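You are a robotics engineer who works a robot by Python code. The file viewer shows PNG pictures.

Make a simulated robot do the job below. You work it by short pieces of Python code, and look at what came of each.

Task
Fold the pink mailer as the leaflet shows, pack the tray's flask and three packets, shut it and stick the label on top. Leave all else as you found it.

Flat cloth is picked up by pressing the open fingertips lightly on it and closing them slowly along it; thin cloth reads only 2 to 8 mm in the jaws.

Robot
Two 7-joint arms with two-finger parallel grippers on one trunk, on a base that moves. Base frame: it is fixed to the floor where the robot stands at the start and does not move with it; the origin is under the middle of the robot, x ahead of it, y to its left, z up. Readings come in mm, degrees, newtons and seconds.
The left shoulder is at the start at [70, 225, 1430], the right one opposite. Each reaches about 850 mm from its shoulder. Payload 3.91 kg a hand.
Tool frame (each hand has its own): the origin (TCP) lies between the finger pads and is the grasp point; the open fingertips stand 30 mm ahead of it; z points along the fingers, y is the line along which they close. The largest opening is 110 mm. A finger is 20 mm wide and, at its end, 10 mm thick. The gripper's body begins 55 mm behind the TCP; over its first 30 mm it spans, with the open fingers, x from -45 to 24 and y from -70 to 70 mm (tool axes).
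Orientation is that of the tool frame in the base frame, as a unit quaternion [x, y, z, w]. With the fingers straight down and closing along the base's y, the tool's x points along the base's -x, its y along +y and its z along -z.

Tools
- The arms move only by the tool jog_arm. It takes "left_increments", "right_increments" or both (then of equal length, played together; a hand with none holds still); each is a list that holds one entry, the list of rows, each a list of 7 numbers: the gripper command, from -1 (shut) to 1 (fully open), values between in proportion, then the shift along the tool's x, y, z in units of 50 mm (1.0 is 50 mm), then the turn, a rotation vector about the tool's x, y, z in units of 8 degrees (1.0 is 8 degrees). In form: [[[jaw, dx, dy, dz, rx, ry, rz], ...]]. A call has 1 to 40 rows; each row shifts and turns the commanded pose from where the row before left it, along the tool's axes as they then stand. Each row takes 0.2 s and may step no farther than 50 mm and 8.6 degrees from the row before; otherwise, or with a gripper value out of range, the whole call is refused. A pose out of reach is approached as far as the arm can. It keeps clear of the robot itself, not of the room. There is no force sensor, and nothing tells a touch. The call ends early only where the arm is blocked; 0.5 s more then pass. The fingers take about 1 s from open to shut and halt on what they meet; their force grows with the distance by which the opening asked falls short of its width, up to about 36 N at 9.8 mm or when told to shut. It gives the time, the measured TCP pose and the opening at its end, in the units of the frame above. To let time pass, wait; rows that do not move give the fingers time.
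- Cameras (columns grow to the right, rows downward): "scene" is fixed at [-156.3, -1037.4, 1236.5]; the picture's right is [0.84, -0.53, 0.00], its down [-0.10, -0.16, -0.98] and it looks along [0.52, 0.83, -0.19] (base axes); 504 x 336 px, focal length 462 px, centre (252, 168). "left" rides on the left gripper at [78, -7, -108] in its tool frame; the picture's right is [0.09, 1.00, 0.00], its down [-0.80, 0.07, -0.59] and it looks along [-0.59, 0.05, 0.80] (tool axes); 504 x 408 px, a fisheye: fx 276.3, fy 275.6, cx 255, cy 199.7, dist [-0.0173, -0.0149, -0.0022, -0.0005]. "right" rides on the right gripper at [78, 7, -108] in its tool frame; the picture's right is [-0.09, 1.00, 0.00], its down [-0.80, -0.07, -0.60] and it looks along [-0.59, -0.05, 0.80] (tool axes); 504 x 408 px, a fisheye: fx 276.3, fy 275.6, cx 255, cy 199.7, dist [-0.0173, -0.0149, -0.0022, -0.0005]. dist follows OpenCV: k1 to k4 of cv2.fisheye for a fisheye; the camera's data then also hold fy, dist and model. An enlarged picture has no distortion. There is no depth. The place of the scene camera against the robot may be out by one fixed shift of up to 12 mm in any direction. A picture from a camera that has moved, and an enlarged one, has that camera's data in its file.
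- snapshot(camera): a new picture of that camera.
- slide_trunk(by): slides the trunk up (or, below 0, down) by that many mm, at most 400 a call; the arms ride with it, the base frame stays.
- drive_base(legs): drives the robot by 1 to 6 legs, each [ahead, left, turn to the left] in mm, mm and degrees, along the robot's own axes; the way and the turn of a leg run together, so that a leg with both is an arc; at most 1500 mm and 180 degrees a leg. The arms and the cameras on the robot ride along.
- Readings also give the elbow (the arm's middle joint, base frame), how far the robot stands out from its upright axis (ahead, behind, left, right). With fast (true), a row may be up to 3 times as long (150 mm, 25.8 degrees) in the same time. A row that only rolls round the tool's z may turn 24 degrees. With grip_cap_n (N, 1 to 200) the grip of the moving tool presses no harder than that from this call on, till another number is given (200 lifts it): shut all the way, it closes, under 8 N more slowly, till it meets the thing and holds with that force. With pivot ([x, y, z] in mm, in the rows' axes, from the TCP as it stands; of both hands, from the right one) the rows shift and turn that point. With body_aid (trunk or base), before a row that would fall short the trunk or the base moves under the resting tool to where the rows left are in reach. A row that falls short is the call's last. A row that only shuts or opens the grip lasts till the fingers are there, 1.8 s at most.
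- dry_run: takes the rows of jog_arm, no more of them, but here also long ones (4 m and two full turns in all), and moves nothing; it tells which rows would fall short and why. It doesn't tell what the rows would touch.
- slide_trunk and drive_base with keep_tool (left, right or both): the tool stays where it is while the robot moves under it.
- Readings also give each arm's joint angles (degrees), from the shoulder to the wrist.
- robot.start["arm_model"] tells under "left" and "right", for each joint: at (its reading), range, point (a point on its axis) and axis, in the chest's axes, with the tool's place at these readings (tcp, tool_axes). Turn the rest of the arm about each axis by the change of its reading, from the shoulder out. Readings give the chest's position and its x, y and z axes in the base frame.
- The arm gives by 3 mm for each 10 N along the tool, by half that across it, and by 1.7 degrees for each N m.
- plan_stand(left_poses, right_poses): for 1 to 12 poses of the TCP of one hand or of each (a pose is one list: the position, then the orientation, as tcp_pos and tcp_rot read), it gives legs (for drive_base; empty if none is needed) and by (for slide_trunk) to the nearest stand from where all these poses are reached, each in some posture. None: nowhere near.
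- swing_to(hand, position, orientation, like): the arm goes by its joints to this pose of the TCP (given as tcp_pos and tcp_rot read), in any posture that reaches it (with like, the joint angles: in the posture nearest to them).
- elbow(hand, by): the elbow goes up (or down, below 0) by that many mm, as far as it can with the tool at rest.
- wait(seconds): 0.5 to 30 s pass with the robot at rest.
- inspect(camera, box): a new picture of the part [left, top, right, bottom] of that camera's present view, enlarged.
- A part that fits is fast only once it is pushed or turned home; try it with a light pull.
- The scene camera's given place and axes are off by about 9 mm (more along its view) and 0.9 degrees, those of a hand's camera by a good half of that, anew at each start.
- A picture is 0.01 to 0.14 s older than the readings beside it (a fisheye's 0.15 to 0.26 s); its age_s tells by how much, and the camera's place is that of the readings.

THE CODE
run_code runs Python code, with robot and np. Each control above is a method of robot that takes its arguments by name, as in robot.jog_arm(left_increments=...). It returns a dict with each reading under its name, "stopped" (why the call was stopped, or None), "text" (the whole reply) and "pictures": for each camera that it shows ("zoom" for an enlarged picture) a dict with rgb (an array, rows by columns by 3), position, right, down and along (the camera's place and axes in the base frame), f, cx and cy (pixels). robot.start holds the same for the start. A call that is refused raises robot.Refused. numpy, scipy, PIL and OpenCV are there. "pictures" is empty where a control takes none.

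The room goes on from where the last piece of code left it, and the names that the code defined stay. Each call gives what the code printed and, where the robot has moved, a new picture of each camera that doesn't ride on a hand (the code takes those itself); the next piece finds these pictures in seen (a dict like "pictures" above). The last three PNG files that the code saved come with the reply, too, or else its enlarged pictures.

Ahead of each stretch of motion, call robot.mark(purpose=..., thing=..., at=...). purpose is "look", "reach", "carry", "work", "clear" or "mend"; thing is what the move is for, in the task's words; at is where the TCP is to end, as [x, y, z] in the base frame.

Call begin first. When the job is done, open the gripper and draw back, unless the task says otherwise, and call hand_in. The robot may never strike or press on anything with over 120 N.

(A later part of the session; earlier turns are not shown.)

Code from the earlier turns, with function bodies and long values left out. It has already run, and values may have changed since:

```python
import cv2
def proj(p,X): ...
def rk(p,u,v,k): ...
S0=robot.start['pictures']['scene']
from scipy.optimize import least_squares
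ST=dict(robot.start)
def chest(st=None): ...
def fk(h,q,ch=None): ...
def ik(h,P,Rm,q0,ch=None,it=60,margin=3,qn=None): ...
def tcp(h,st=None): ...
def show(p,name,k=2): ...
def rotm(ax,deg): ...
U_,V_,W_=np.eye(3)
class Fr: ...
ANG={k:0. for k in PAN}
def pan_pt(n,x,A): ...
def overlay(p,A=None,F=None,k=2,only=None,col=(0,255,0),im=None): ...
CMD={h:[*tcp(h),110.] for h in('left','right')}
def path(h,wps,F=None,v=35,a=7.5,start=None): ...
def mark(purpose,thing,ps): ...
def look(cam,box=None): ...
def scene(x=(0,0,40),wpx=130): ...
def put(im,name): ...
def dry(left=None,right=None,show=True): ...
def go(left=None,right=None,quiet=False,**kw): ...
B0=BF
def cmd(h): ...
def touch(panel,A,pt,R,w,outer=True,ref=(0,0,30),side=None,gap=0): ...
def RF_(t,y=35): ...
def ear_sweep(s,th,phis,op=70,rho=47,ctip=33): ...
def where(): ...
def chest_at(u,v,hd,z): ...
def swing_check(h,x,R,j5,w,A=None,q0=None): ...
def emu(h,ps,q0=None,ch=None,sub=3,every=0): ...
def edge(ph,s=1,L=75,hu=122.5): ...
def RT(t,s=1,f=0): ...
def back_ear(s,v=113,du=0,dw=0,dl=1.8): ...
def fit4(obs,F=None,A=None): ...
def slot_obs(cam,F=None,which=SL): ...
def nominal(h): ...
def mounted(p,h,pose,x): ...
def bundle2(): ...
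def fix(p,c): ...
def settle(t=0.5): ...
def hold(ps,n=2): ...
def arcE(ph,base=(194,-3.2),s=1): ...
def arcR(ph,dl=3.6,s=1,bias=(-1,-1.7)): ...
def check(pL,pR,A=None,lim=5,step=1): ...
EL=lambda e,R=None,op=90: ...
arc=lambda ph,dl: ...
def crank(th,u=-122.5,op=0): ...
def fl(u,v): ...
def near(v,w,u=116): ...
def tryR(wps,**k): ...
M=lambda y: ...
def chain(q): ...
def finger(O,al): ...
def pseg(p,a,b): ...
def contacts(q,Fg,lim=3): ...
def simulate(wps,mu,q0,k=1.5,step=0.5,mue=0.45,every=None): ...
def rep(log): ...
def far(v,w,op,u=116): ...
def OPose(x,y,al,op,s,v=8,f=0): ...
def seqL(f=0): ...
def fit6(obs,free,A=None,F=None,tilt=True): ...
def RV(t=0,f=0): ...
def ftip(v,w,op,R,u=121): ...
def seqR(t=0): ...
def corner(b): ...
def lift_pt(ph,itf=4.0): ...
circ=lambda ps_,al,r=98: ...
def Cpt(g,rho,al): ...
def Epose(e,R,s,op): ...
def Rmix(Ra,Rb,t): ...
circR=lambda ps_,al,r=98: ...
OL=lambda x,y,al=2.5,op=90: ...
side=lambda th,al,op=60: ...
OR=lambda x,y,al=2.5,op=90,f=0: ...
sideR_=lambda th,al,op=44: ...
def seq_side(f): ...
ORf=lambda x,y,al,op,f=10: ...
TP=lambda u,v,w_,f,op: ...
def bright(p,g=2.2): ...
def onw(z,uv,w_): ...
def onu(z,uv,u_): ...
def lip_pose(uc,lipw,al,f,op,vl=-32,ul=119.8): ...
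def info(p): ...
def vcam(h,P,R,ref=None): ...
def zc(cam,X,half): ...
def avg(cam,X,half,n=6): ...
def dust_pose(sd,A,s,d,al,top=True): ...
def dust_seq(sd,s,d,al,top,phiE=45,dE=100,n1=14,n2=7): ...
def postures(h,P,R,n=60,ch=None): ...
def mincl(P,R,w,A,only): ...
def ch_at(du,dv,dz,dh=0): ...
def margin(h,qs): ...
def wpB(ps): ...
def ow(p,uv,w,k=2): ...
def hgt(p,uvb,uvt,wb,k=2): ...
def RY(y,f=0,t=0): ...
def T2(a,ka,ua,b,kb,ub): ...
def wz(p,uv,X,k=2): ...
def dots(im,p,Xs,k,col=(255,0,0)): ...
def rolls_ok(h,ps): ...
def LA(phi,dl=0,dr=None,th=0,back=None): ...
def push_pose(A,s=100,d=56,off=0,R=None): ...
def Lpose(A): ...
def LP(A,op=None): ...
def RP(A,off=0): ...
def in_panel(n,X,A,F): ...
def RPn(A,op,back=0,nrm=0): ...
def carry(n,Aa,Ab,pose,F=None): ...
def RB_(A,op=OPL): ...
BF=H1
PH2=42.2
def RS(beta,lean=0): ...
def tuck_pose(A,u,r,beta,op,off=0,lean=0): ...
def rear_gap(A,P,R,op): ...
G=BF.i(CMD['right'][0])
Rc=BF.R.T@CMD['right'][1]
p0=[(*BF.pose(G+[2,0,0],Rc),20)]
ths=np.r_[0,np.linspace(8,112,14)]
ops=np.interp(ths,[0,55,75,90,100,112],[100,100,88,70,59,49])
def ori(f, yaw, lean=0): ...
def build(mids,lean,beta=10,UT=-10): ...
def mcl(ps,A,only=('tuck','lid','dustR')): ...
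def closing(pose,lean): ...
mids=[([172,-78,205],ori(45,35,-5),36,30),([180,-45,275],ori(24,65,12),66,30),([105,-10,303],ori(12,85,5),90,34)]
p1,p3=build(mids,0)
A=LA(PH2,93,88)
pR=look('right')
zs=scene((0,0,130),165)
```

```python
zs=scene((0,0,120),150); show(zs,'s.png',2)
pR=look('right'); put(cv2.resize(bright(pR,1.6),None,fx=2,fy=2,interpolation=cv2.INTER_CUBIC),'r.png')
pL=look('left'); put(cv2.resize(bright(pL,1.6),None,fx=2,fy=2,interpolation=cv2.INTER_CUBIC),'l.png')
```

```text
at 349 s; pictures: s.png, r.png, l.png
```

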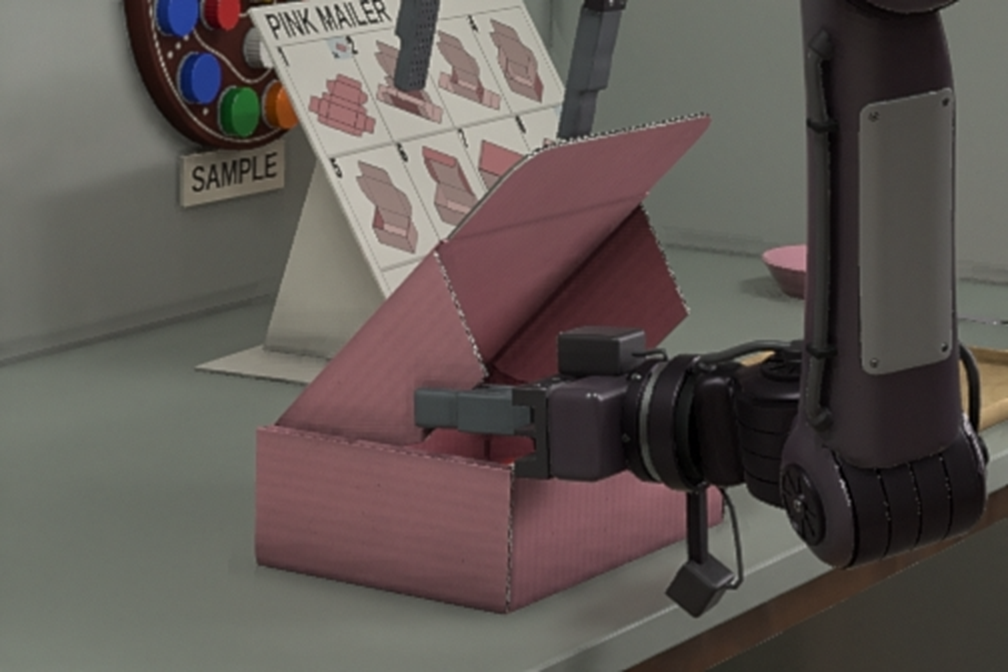

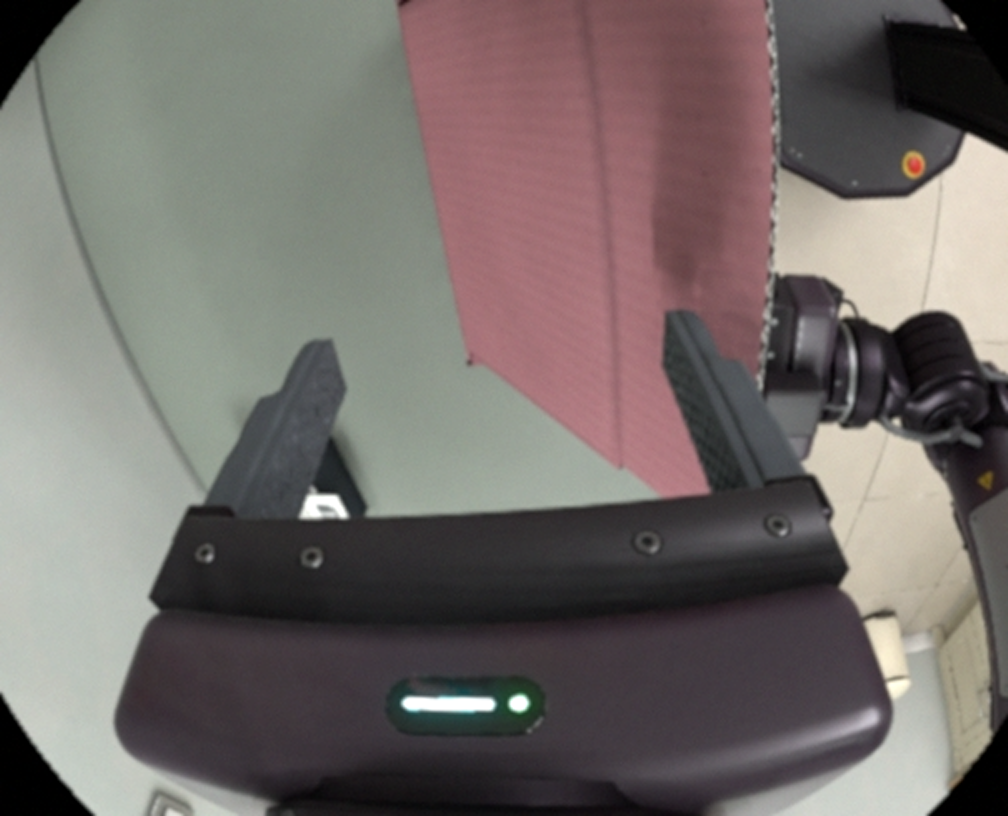

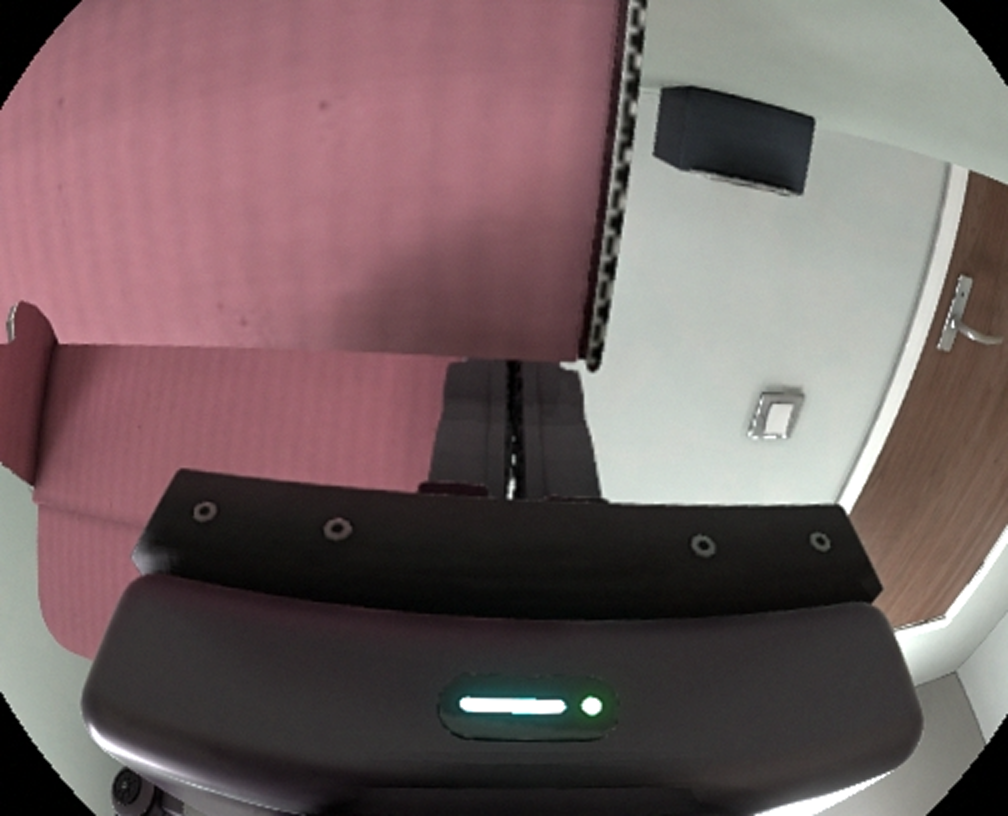

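```python
def fitL(obs,free,A,F,tilt=False):
    """obs: (pic,k,panel,pt or (pt1,pt2),pixel[,weight])"""
    A=dict(A); m=len(free)
    def un(x):
        B=dict(A); B.update(zip(free,x[:m])); y=x[m:]
        return B,Fr(F.p([y[0],y[1],0]),F.a+y[2]),(rotm(U_,y[3])@rotm(V_,y[4]) if tilt else np.eye(3)),(y[5] if tilt else 0)
    def res(x):
        B,H,T,dz=un(x); r=[]
        for ob in obs:
            p,k,n,pt,uv=ob[:5]; wgt=ob[5] if len(ob)>5 else 1; o,d=rk(p,*uv,k); X=H.p(pan_pt(n,pt,B)@T.T+[0,0,dz])
            if X.ndim==1: r.append(wgt*np.cross(X-o,d))
            else: c=np.cross(X[1]-X[0],d); r.append(wgt*np.array([(X[0]-o)@c/np.linalg.norm(c),0,0]))
        return np.array(r)
    s=least_squares(lambda x:np.r_[res(x).ravel(),0.02*(x[:m]-[A[n] for n in free]),0.02*x[m:]],np.r_[[A[n] for n in free],np.zeros(6)]); B,H,T,dz=un(s.x)
    print({n:round(float(B[n]),1) for n in free},s.x[m:].round(1),'res',np.linalg.norm(res(s.x),axis=1).round(1))
    return B,H
CR=((-100,311),(100,311)); TE_=((-80,384),(80,384)); HG=((-100,156.5),(100,156.5))
obs=[(zs,2,'sideL',(-125,80),(257,563),.7),(zs,2,'sideL',(-125,-80),(505,612),.7),(zs,2,'sideL',(-202.5,-80),(511,469),.7),(zs,2,'sideL',(-202.5,80),(258,429),.7),
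(zs,2,'lid',(-114.5,311),(441,243),.7),(zs,2,'dustL',(-184.5,282),(484,376),.7),(zs,2,'dustR',(184.5,282),(688,312),.5),(zs,2,'dustR',(114.5,305),(642,205),.5),(zs,2,'tuck',TE_,(600,131),.7),(zs,2,'tuck',TE_,(680,117),.7),
(pR,2,'lid',CR,(582,10)),(pR,2,'lid',CR,(607,200)),(pR,2,'lid',(-114.5,311),(622,467)),(pR,2,'tuck',TE_,(770,20)),(pR,2,'tuck',TE_,(775,220)),(pR,2,'tuck',TE_,(762,370)),(pR,2,'lid',HG,(402,20)),(pR,2,'lid',HG,(458,310)),
(pL,2,'sideL',(-202.5,-80),(594,370)),(pL,2,'lid',(114.5,311),(35,498))]
A1,H1=fitL(obs,['back','lid','dustL','dustR','tuck'],LA(PH2,89,88),BF,tilt=True)
A1,H1=fitL(obs,['back','lid','dustL','dustR','tuck'],LA(PH2,89,88),BF,tilt=False)
```

```text
{'back': 91.5, 'lid': 41.1, 'dustL': 85.4, 'dustR': 90.0, 'tuck': -2.0} [-0.5  4.5  3.1 -0.5  0.4 -1.1] res [0.6 0.6 0.1 0.2 0.5 0.8 1.7 1.2 0.4 0.7 1.1 0.2 1.2 0.4 0.4 0.4 0.4 0.3
 0.5 0.9]
{'back': 90.9, 'lid': 41.9, 'dustL': 86.0, 'dustR': 90.2, 'tuck': -2.9} [0.5 5.2 3.1 0.  0.  0. ] res [0.5 0.6 0.3 0.9 0.3 1.1 1.1 1.7 0.8 1.6 1.4 0.2 0.9 0.9 0.8 0.7 2.1 0.8
 1.  1.1]
at 349 s; pictures: none, as the robot has not moved
```

```python
BF=H1; BK=91; PH2=42.7; ANG.update(LA(PH2,88,89))
UT=-10; RR_=44
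ths=np.array([2,10,18,26,34,42,50,58,66,74]); ops=np.interp(ths,[0,55,75,90,100,112],[100,100,88,70,59,49])
def TP(t,o,r=None,phi=None): return (*BF.pose(*tuck_pose(LA(PH2 if phi is None else phi,88,88,t),UT,RR_ if r is None else r,10,o)[:2]),o)
p3=[TP(t,o) for t,o in zip(ths,ops)]
print(rolls_ok('right',p3))
mark('work','tuck flap',p3)
go(None,hold(p3,2))
A=LA(PH2,88,89,74)
pR=look('right'); put(overlay(pR,A,only=['sideL','sideR','front','lid','dustL','tuck']),'r.png')
zs=scene((0,0,120),150); put(overlay(zs,A,only=['sideL','front','back','lid','dustR','dustL','tuck']),'s.png')
```

```text
(np.float64(3.0776380568708275), np.float64(13.951374410694035))
left tcp [-115.1  -48.7  102.7] err [ 0.3 -0.4 -1. ] [ 0.4 -0.1 -0.1] w 2.0 q [27.4, 12.9, -134.1, 41.7, 84.3, -40.0, 75.7]
right tcp [-10.8 -28.6 212.9] err [-0.8 -0.   3.2] [-0.4  0.1 -0.2] w 88.7 q [83.2, 1.9, -117.4, 81.6, -61.2, -12.6, 87.7]
clock 351.9 chest z 1439.4 base [1200.2, -131.4, 116.6]
at 352 s; pictures: scene, r.png, s.png
```

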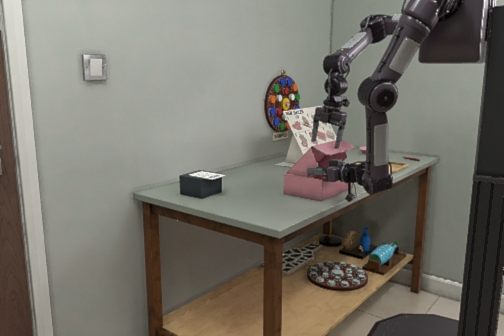

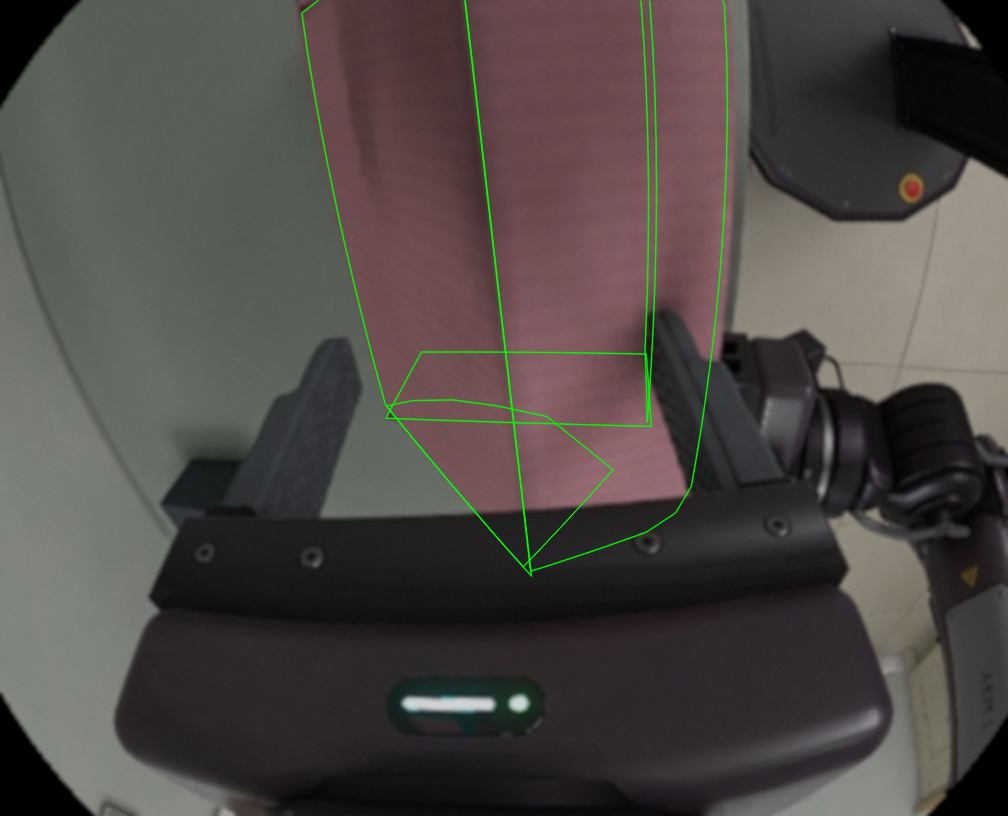

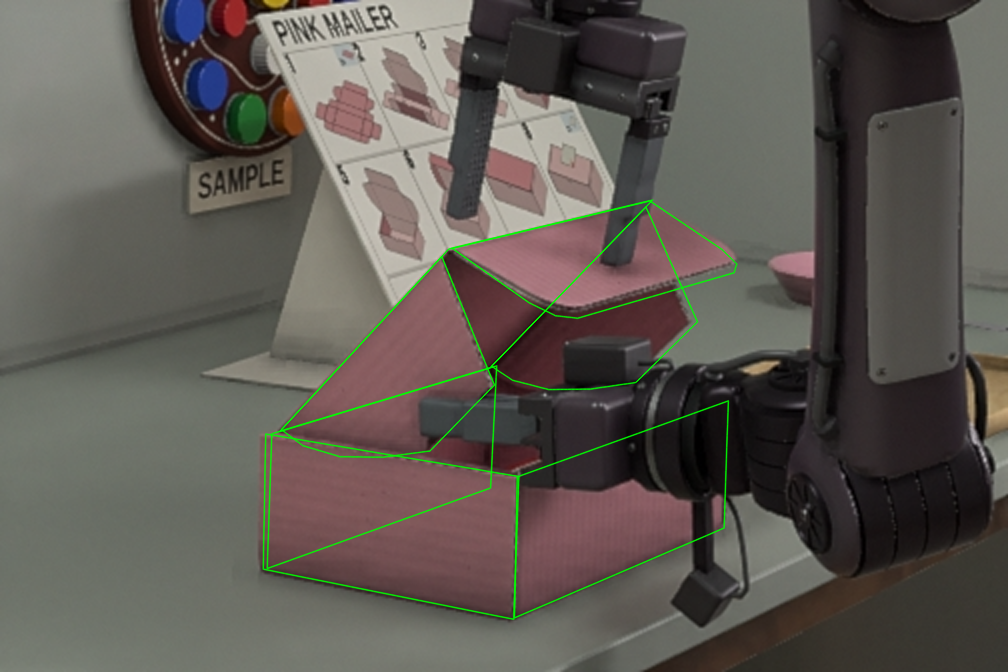

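```python
ths=np.array([81,88,95,101,106,110,112]); ops=np.interp(ths,[0,55,75,90,100,112],[100,100,86,70,60,52])
def shift(ps,d): return [(P+BF.R@np.array(d,float),R,w) for P,R,w in ps]
p3=shift([TP(t,o) for t,o in zip(ths,ops)],[0,0,-1.8])
for t,(P,R,w) in zip(ths,p3):
    A=LA(PH2,88,89,t); print(t,rear_gap(A,BF.i(P)+[0,0,2.5],BF.R.T@R,w),mincl(BF.i(tcp('left')[0]),BF.R.T@tcp('left')[1],2.5,A,['tuck']))
go(None,hold(p3,3))
A=LA(PH2,88,89,111)
pR=look('right'); put(overlay(pR,A,only=['sideL','sideR','front','lid','dustL','tuck']),'r.png')
zs=scene((0,0,120),130); put(overlay(zs,A,only=['sideL','front','back','lid','dustR','dustL','tuck']),'s.png')
pL=look('left'); put(overlay(pL,A,only=['front','lid','dustR','tuck']),'l.png')
```

```text
81 [22.9 34.4] (10.6, 'tuck/bulge')
88 [16.  35.7] (16.5, 'tuck/bulge')
95 [10.  37.2] (22.2, 'tuck/fin-1')
101 [ 5.7 38.7] (18.1, 'tuck/fin-1')
106 [ 3.7 40.7] (15.2, 'tuck/fin-1')
110 [ 2.3 42.2] (13.3, 'tuck/fin-1')
112 [ 1.7 42.9] (12.4, 'tuck/fin-1')
left tcp [-115.3  -48.3  103.3] err [ 0.1  0.  -0.4] [0.4 0.3 0.3] w 2.0 q [27.8, 13.0, -133.9, 42.4, 84.3, -40.5, 74.9]
right tcp [-10.6 -28.6 188.1] err [-0.6 -2.   4. ] [0.  0.1 0.2] w 52.5 q [81.5, 0.3, -120.3, 78.9, -58.1, -13.1, 86.8]
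clock 354.0 chest z 1437.4 base [1200.2, -131.4, 116.6]
at 354 s; pictures: scene, r.png, s.png, l.png
```

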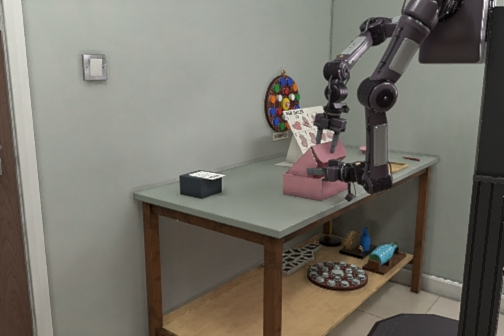

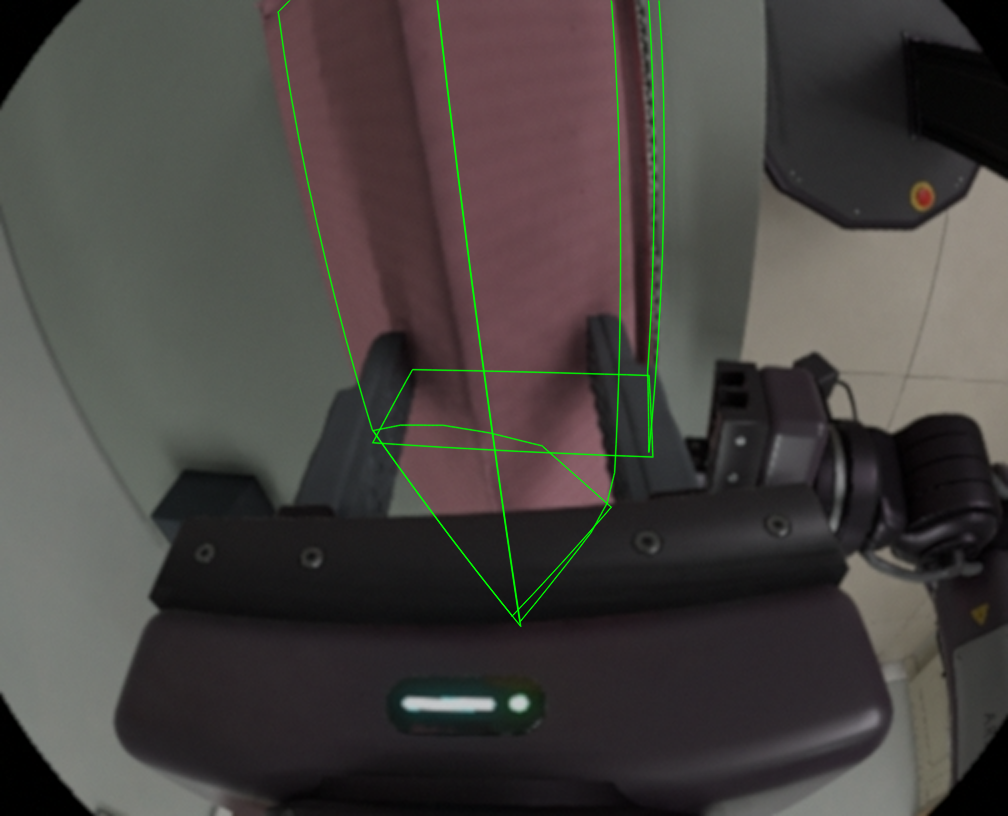

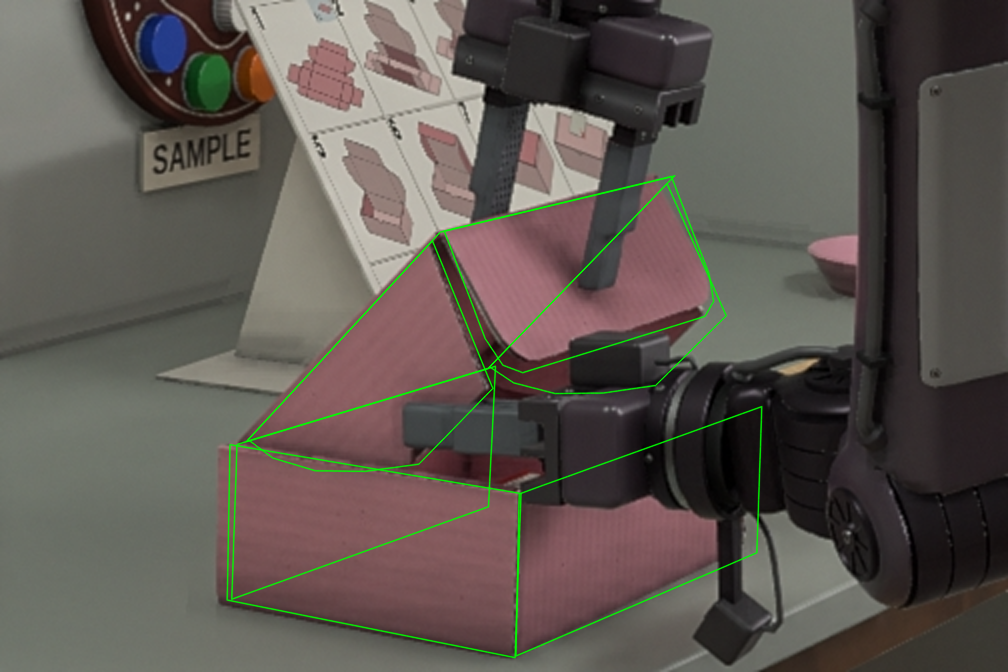

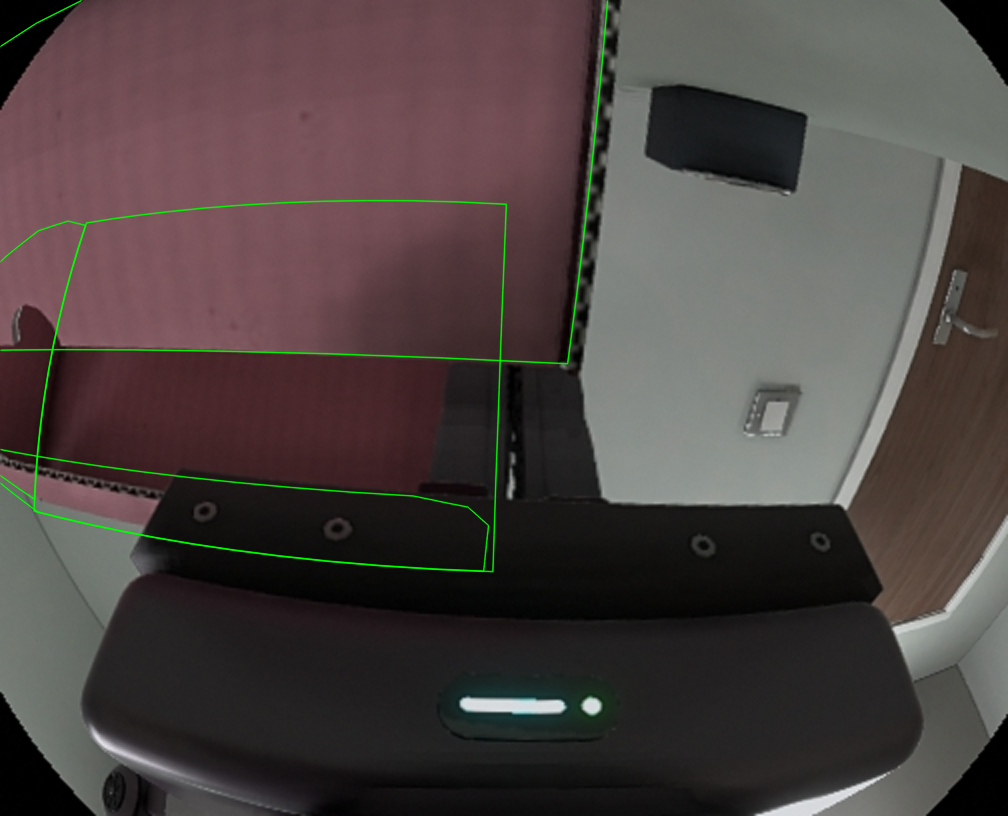

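```python
show(zs,'s.png',2)
put(cv2.resize(bright(pR,1.7),None,fx=2,fy=2,interpolation=cv2.INTER_CUBIC),'r.png')
zr=zc('right',BF.p([-15,-20,160]),75); put(cv2.resize(bright(zr,1.7),None,fx=2,fy=2,interpolation=cv2.INTER_CUBIC),'z.png')
```

```text
at 354 s; pictures: s.png, r.png, z.png
```

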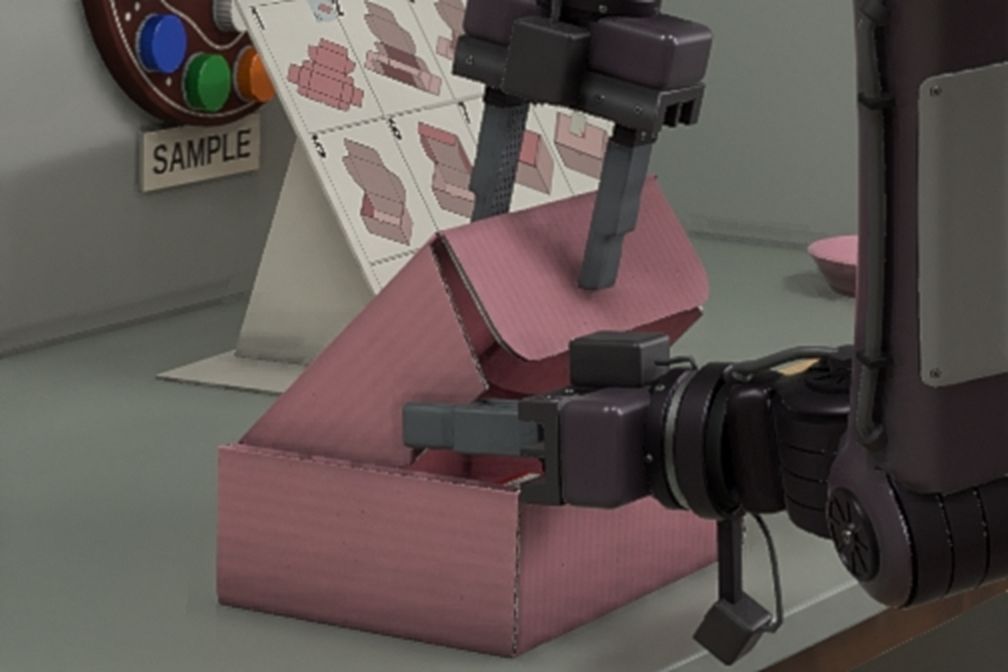

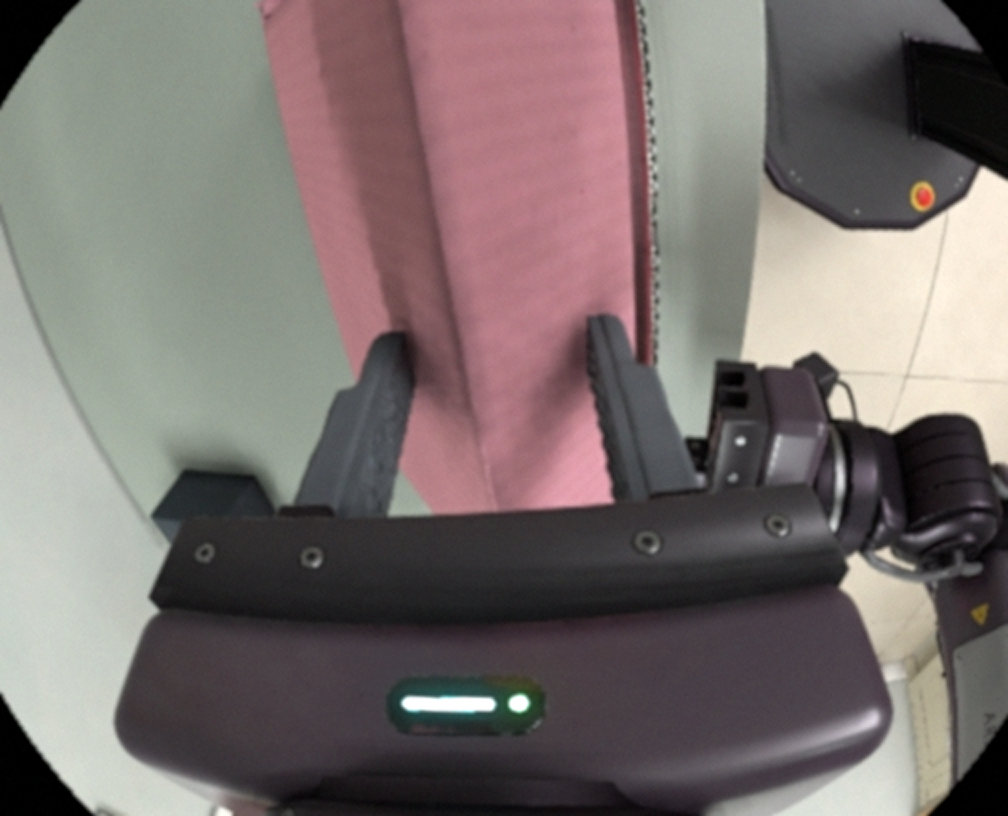

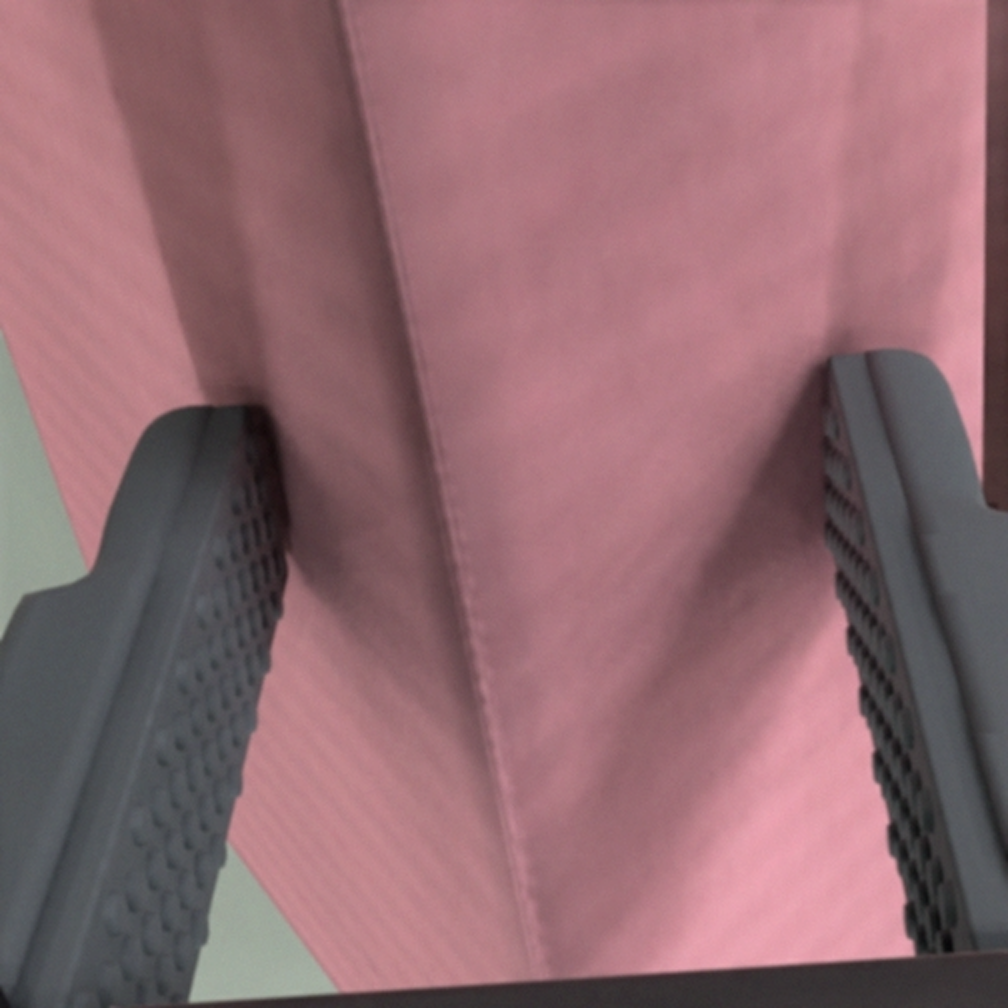

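```python
FT=((-100,-155.5),(100,-155.5))
obs=[(zs,2,'sideL',(-125,80),(220,603),.7),(zs,2,'sideL',(-125,-80),(513,656),.7),(zs,2,'sideL',(-202.5,-80),(518,492),.7),(zs,2,'sideL',(-202.5,80),(220,448),.7),
(zs,2,'lid',(-114.5,311),(437,235),.7),(zs,2,'lid',(114.5,311),(656,178),.5),(zs,2,'dustL',(-184.5,282),(487,388),.7),(zs,2,'dustR',(184.5,282),(703,311),.5),(zs,2,'tuck',TE_,(560,353),.7),(zs,2,'tuck',TE_,(690,310),.7),
(pR,2,'lid',CR,(407,20)),(pR,2,'lid',CR,(447,290)),(zr,2,'lid',CR,(350,10)),(zr,2,'lid',CR,(530,950)),(pR,2,'tuck',TE_,(614,20),.7),(pR,2,'tuck',TE_,(634,260),.7),(pR,2,'lid',HG,(268,40)),(pR,2,'lid',HG,(330,310)),
(pR,2,'front',FT,(641,20)),(pR,2,'front',FT,(655,250)),
(pL,2,'sideL',(-202.5,-80),(574,370)),(pL,2,'tuck',TE_,(10,464)),(pL,2,'tuck',TE_,(155,494))]
A1,H1=fitL(obs,['back','lid','dustL','dustR','tuck','front'],LA(PH2,86,89,105),BF,tilt=True)
A1,H1=fitL(obs,['back','lid','dustL','dustR','tuck','front'],LA(PH2,86,89,105),BF,tilt=False)
P,R=tcp('right'); w=ST['right_grip_width']
print('front tip',(in_panel('tuck',P+R@np.array([0,w/2,30]),A1,H1)-[0,311,0]).round(1),'rear tip',(in_panel('lid',P+R@np.array([0,-w/2,30]),A1,H1)-[0,311,0]).round(1))
hg=pan_pt('lid',[0,156.5],A1); print('tip radius',np.linalg.norm(pan_pt('tuck',[0,384,-1.25],A1)-hg).round(1),'wall',np.linalg.norm(pan_pt('front',[0,-155.5,1.25],A1)-hg).round(1))
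```

```text
{'back': 92.1, 'lid': 40.9, 'dustL': 85.5, 'dustR': 95.8, 'tuck': 103.5, 'front': 89.5} [-1.5  5.5  1.8 -0.3 -0.2  0.2] res [0.4 0.1 0.1 0.7 0.6 1.2 0.6 1.  1.1 0.7 0.8 0.6 0.9 0.5 0.5 0.6 0.6 1.2
 0.5 0.5 0.4 0.2 0.1]
{'back': 91.9, 'lid': 40.9, 'dustL': 85.1, 'dustR': 95.5, 'tuck': 103.4, 'front': 89.6} [-2.   5.6  1.9  0.   0.   0. ] res [0.8 0.2 0.1 1.1 0.9 1.1 0.3 1.2 1.  0.9 0.8 0.6 0.8 0.5 0.5 0.6 0.7 1.
 0.4 0.4 0.5 0.1 0.2]
front tip [-10.4  45.2  -1.2] rear tip [ -8.9 -37.7   0.1]
tip radius 156.0 wall 154.8
at 354 s; pictures: none, as the robot has not moved
```

```python
BF=H1; BK=91.9; PH2=42.8; ANG.update(LA(PH2,86,88,103.4)); ANG['front']=89.6; where()
LBL=np.array([B0.p([*c,72-1.25]) for c in((-332,123),(-256,134),(-273,246),(-349,235))]); print(BF.i(LBL).round())
u,v=proj(fix(S0,'scene'),LBL.mean(0)); zl=look('scene',[u-33,v-16,u+33,v+28])
im=cv2.resize(np.asarray(zl['rgb']).astype(np.uint8),None,fx=2,fy=2,interpolation=cv2.INTER_CUBIC); dots(im,zl,LBL,2); put(im,'s.png')
zl2=zc('left',LBL.mean(0)-[0,0,15],45); im=cv2.resize(bright(zl2,1.6),None,fx=2,fy=2,interpolation=cv2.INTER_CUBIC); dots(im,zl2,LBL,2); put(im,'l.png')
```

```text
robot in box frame [  54. -482.] 5.1 shoulders [[-173.0, -431.0, 656.0], [275.0, -392.0, 655.0]] gap to table edge -331
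[[-339.  243.   71.]
 [-262.  246.   71.]
 [-267.  359.   71.]
 [-343.  356.   71.]]
at 354 s; pictures: s.png, l.png
```

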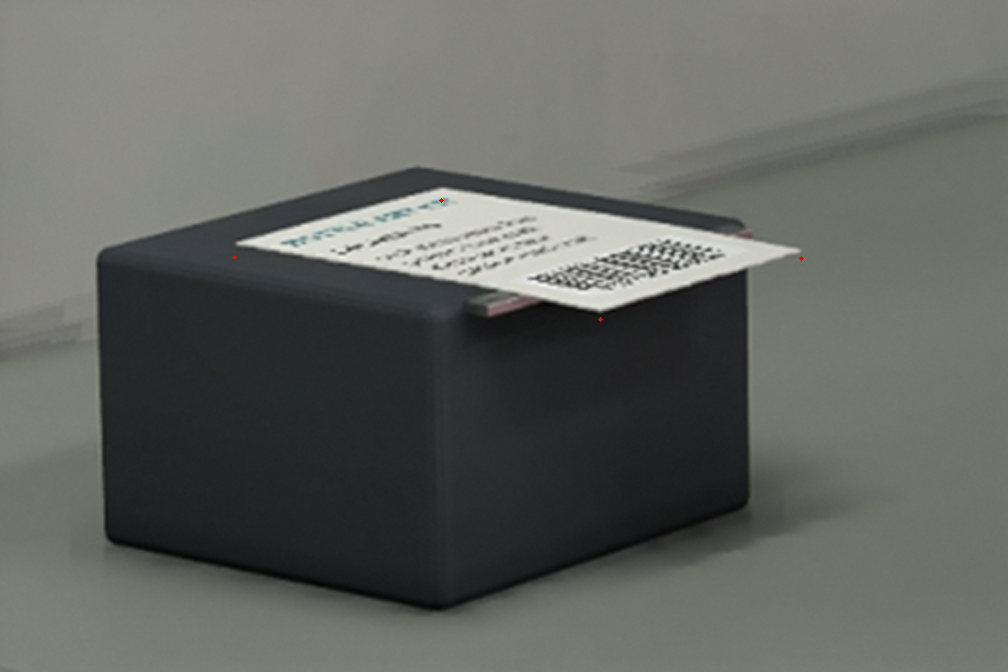

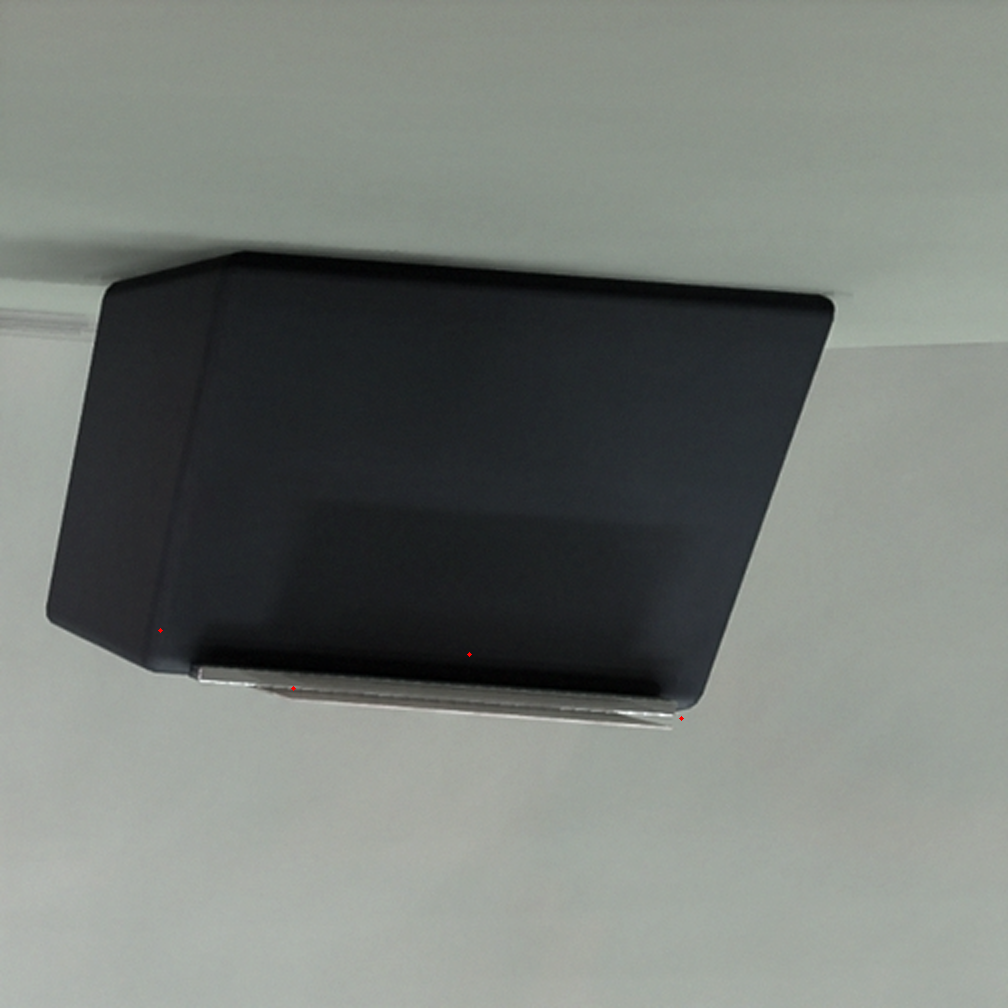

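```python
c0,A0=chest()
def RLb(yaw,pitch,side):
    z=np.array([0,1.,0]); x=np.array([side,0,0.]); R=np.stack([x,np.cross(z,x),z],1)
    return rotm(U_,-pitch)@rotm(W_,yaw)@R
q0=np.array(ST['left_joint angles'])
for side in(-1,1):
  for yaw in(0,-25):
    for dz in(0,-120,-220):
        ch=ch_at(0,0,dz); out=[]
        Rg=RLb(yaw+2,0,side); Pg=np.array([-310,262,73.])-30*Rg[:,2]
        Rp_=RLb(yaw,8,side); Pp=np.array([10,-45,95.])-30*Rp_[:,2]
        Pw=np.array([-230,-90,130.])
        q,e=ik('left',*tcp('left'),q0,ch,it=100)
        ps=path('left',[([-150,-95,115],BF.R.T@CMD['left'][1],10),(Pw,RLb(yaw,12,side),10),(Pg-[0,40,0],Rg,10),(Pg,Rg,10)]); n1=len(ps)
        ps+=path('left',[(Pg+[0,-60,40],Rg,0),([-150,-90,140],Rp_,0),(Pp,Rp_,0)],start=ps[-1])
        qs=emu('left',ps,q,ch,sub=2)
        print(side,yaw,dz,'grasp',qs[n1-1].round(),np.linalg.norm(fk('left',qs[n1-1],ch)[0]-ps[n1-1][0]).round(),'place',qs[-1].round(),np.linalg.norm(fk('left',qs[-1],ch)[0]-ps[-1][0]).round())
```

```text
-1 0 0 grasp [  44.    9. -146.    6.   26.  -28.   52.] 74.0 place [  14.    1. -105.   38.   78.  -20.  -32.] 0.0
-1 0 -120 grasp [ 41.   9. -11.  11.  -0.  38. -76.] 9.0 place [ -30.   -6.  -30.   94.   22.   18. -101.] 0.0
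-1 0 -220 grasp [ 49.  32. -92.  44.  43.  -8.  -7.] 0.0 place [ 15.  22. -92. 106.  83. -22. -82.] 0.0
-1 -25 0 grasp [ 40.  14. -35.   9.  -8.  45. -65.] 106.0 place [ -9.  13. -43.  67.  16.  30. -73.] 0.0
-1 -25 -120 grasp [ 45.  18. -40.   9.  -8.  49. -58.] 40.0 place [-12.  28. -50.  98.  24.  10. -71.] 0.0
-1 -25 -220 grasp [ 49.  21. -77.  12.  34.  43.  -5.] 0.0 place [  44.   41. -118.  114.   67.  -21.  -50.] 0.0
1 0 0 grasp [ 38.   7. -14.   8.   4.  37. 107.] 84.0 place [-18. -13. -20.  62.  16.  36.  83.] 0.0
1 0 -120 grasp [ 41.   9. -11.  11.  -0.  38. 104.] 9.0 place [-30.  -6. -30.  94.  22.  18.  79.] 0.0
1 0 -220 grasp [ 46.  32. -84.  45.  40.  -4. 167.] 0.0 place [ 15.  22. -92. 106.  83. -22.  98.] 0.0
1 -25 0 grasp [ 40.  14. -37.   7.  -4.  42. 118.] 94.0 place [ -9.  13. -43.  67.  16.  30. 107.] 0.0
1 -25 -120 grasp [ 43.  19. -50.  13.   6.  48. 137.] 41.0 place [-12.  28. -50.  98.  24.  10. 109.] 0.0
1 -25 -220 grasp [ 48.  25. -74.  19.  30.  42. 170.] 0.0 place [ 25.  45. -95. 115.  54. -14. 123.] 0.0
at 354 s; pictures: none, as the robot has not moved
```

```python
P,R,w=CMD['right']
pr=[(P+R@np.array([0,-1.3,0.3]),R,49.3),(P+R@np.array([0,-2.6,0.5]),R,46.0)]; pr=hold(pr,2)
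mark('work','tuck flap',pr); go(None,pr,quiet=True); print(ST['right_grip_width'])
GL=BF.i(CMD['left'][0]); RLc=BF.R.T@CMD['left'][1]
pl0=[(CMD['left'][0],CMD['left'][1],13)]
pl1=path('left',[(GL+[0,-16,-0.5],RLc,13,16),(GL+[-4,-36,0],RLc,13,21),(GL+[-40,-50,8],RLc,13,22),([-225,-75,135],Rmix(RLc,RLb(0,8,-1),0.55),16,30)],start=pl0[-1],a=8)
check(pl0+pl1,None,LA(PH2,87,88,112),lim=11)
print(dry(pl0+pl1,None))
zs=scene((0,0,120),130); put(overlay(zs,LA(PH2,86,88,112),only=['sideL','front','lid','dustR','dustL','tuck']),'s.png')
```

```text
47.3
0 l [-115.  -50.  104.] 13 low 4 {'tuck/fin-1': 9.5, 'dustL/tip+1': 2.0, 'dustL/fin+1': 2.2, 'dustL/tip-1': 7.8, 'dustL/fin-1': 8.3} gap 61
1 l [-115.  -58.  103.] 13 low 4 {'tuck/fin-1': 10.4, 'dustL/tip+1': 1.8, 'dustL/fin+1': 3.7, 'dustL/tip-1': 8.1, 'dustL/fin-1': 9.1} gap 67
2 l [-115.  -66.  103.] 13 low 4 {'dustL/tip+1': 1.7, 'dustL/fin+1': 9.1, 'dustL/tip-1': 8.4} gap 74
3 l [-119.  -86.  104.] 13 low 4 {'dustL/tip+1': 6.6, 'dustL/tip-1': 6.2} gap 90
4 l [-137.  -93.  108.] 13 low 8 {'dustL/tip-1': 5.7} gap 106
5 l [-155. -100.  112.] 13 low 12 {} gap 117
6 l [-165.  -97.  115.] 13 low 14 {} gap 123
7 l [-175.  -93.  118.] 14 low 17 {} gap 129
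8 l [-185.  -89.  122.] 14 low 22 {} gap 133
9 l [-195.  -86.  125.] 15 low 29 {} gap 138
10 l [-205.  -82.  128.] 15 low 37 {} gap 145
11 l [-215.  -79.  132.] 16 low 46 {} gap 151
12 l [-225.  -75.  135.] 16 low 58 {} gap 158
every row is in reach
True
at 355 s; pictures: scene, s.png
```

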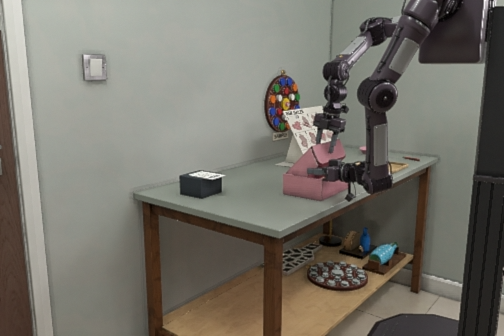

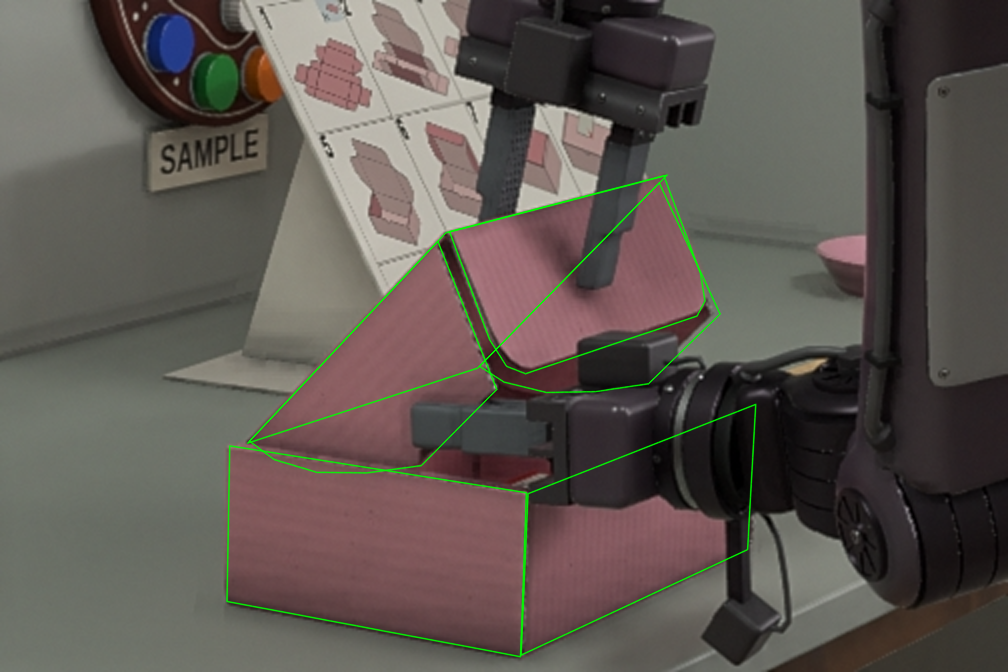

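```python
pL=look('left'); pR=look('right')
zl=zc('left',BF.p([100,-45,140]),42); put(cv2.resize(bright(zl,2.2),None,fx=2,fy=2,interpolation=cv2.INTER_CUBIC),'l.png')
put(cv2.resize(bright(pR,1.7),None,fx=2,fy=2,interpolation=cv2.INTER_CUBIC),'r.png')
zs=scene((0,-30,140),80); show(zs,'s.png',2)
```

```text
at 355 s; pictures: l.png, r.png, s.png
```

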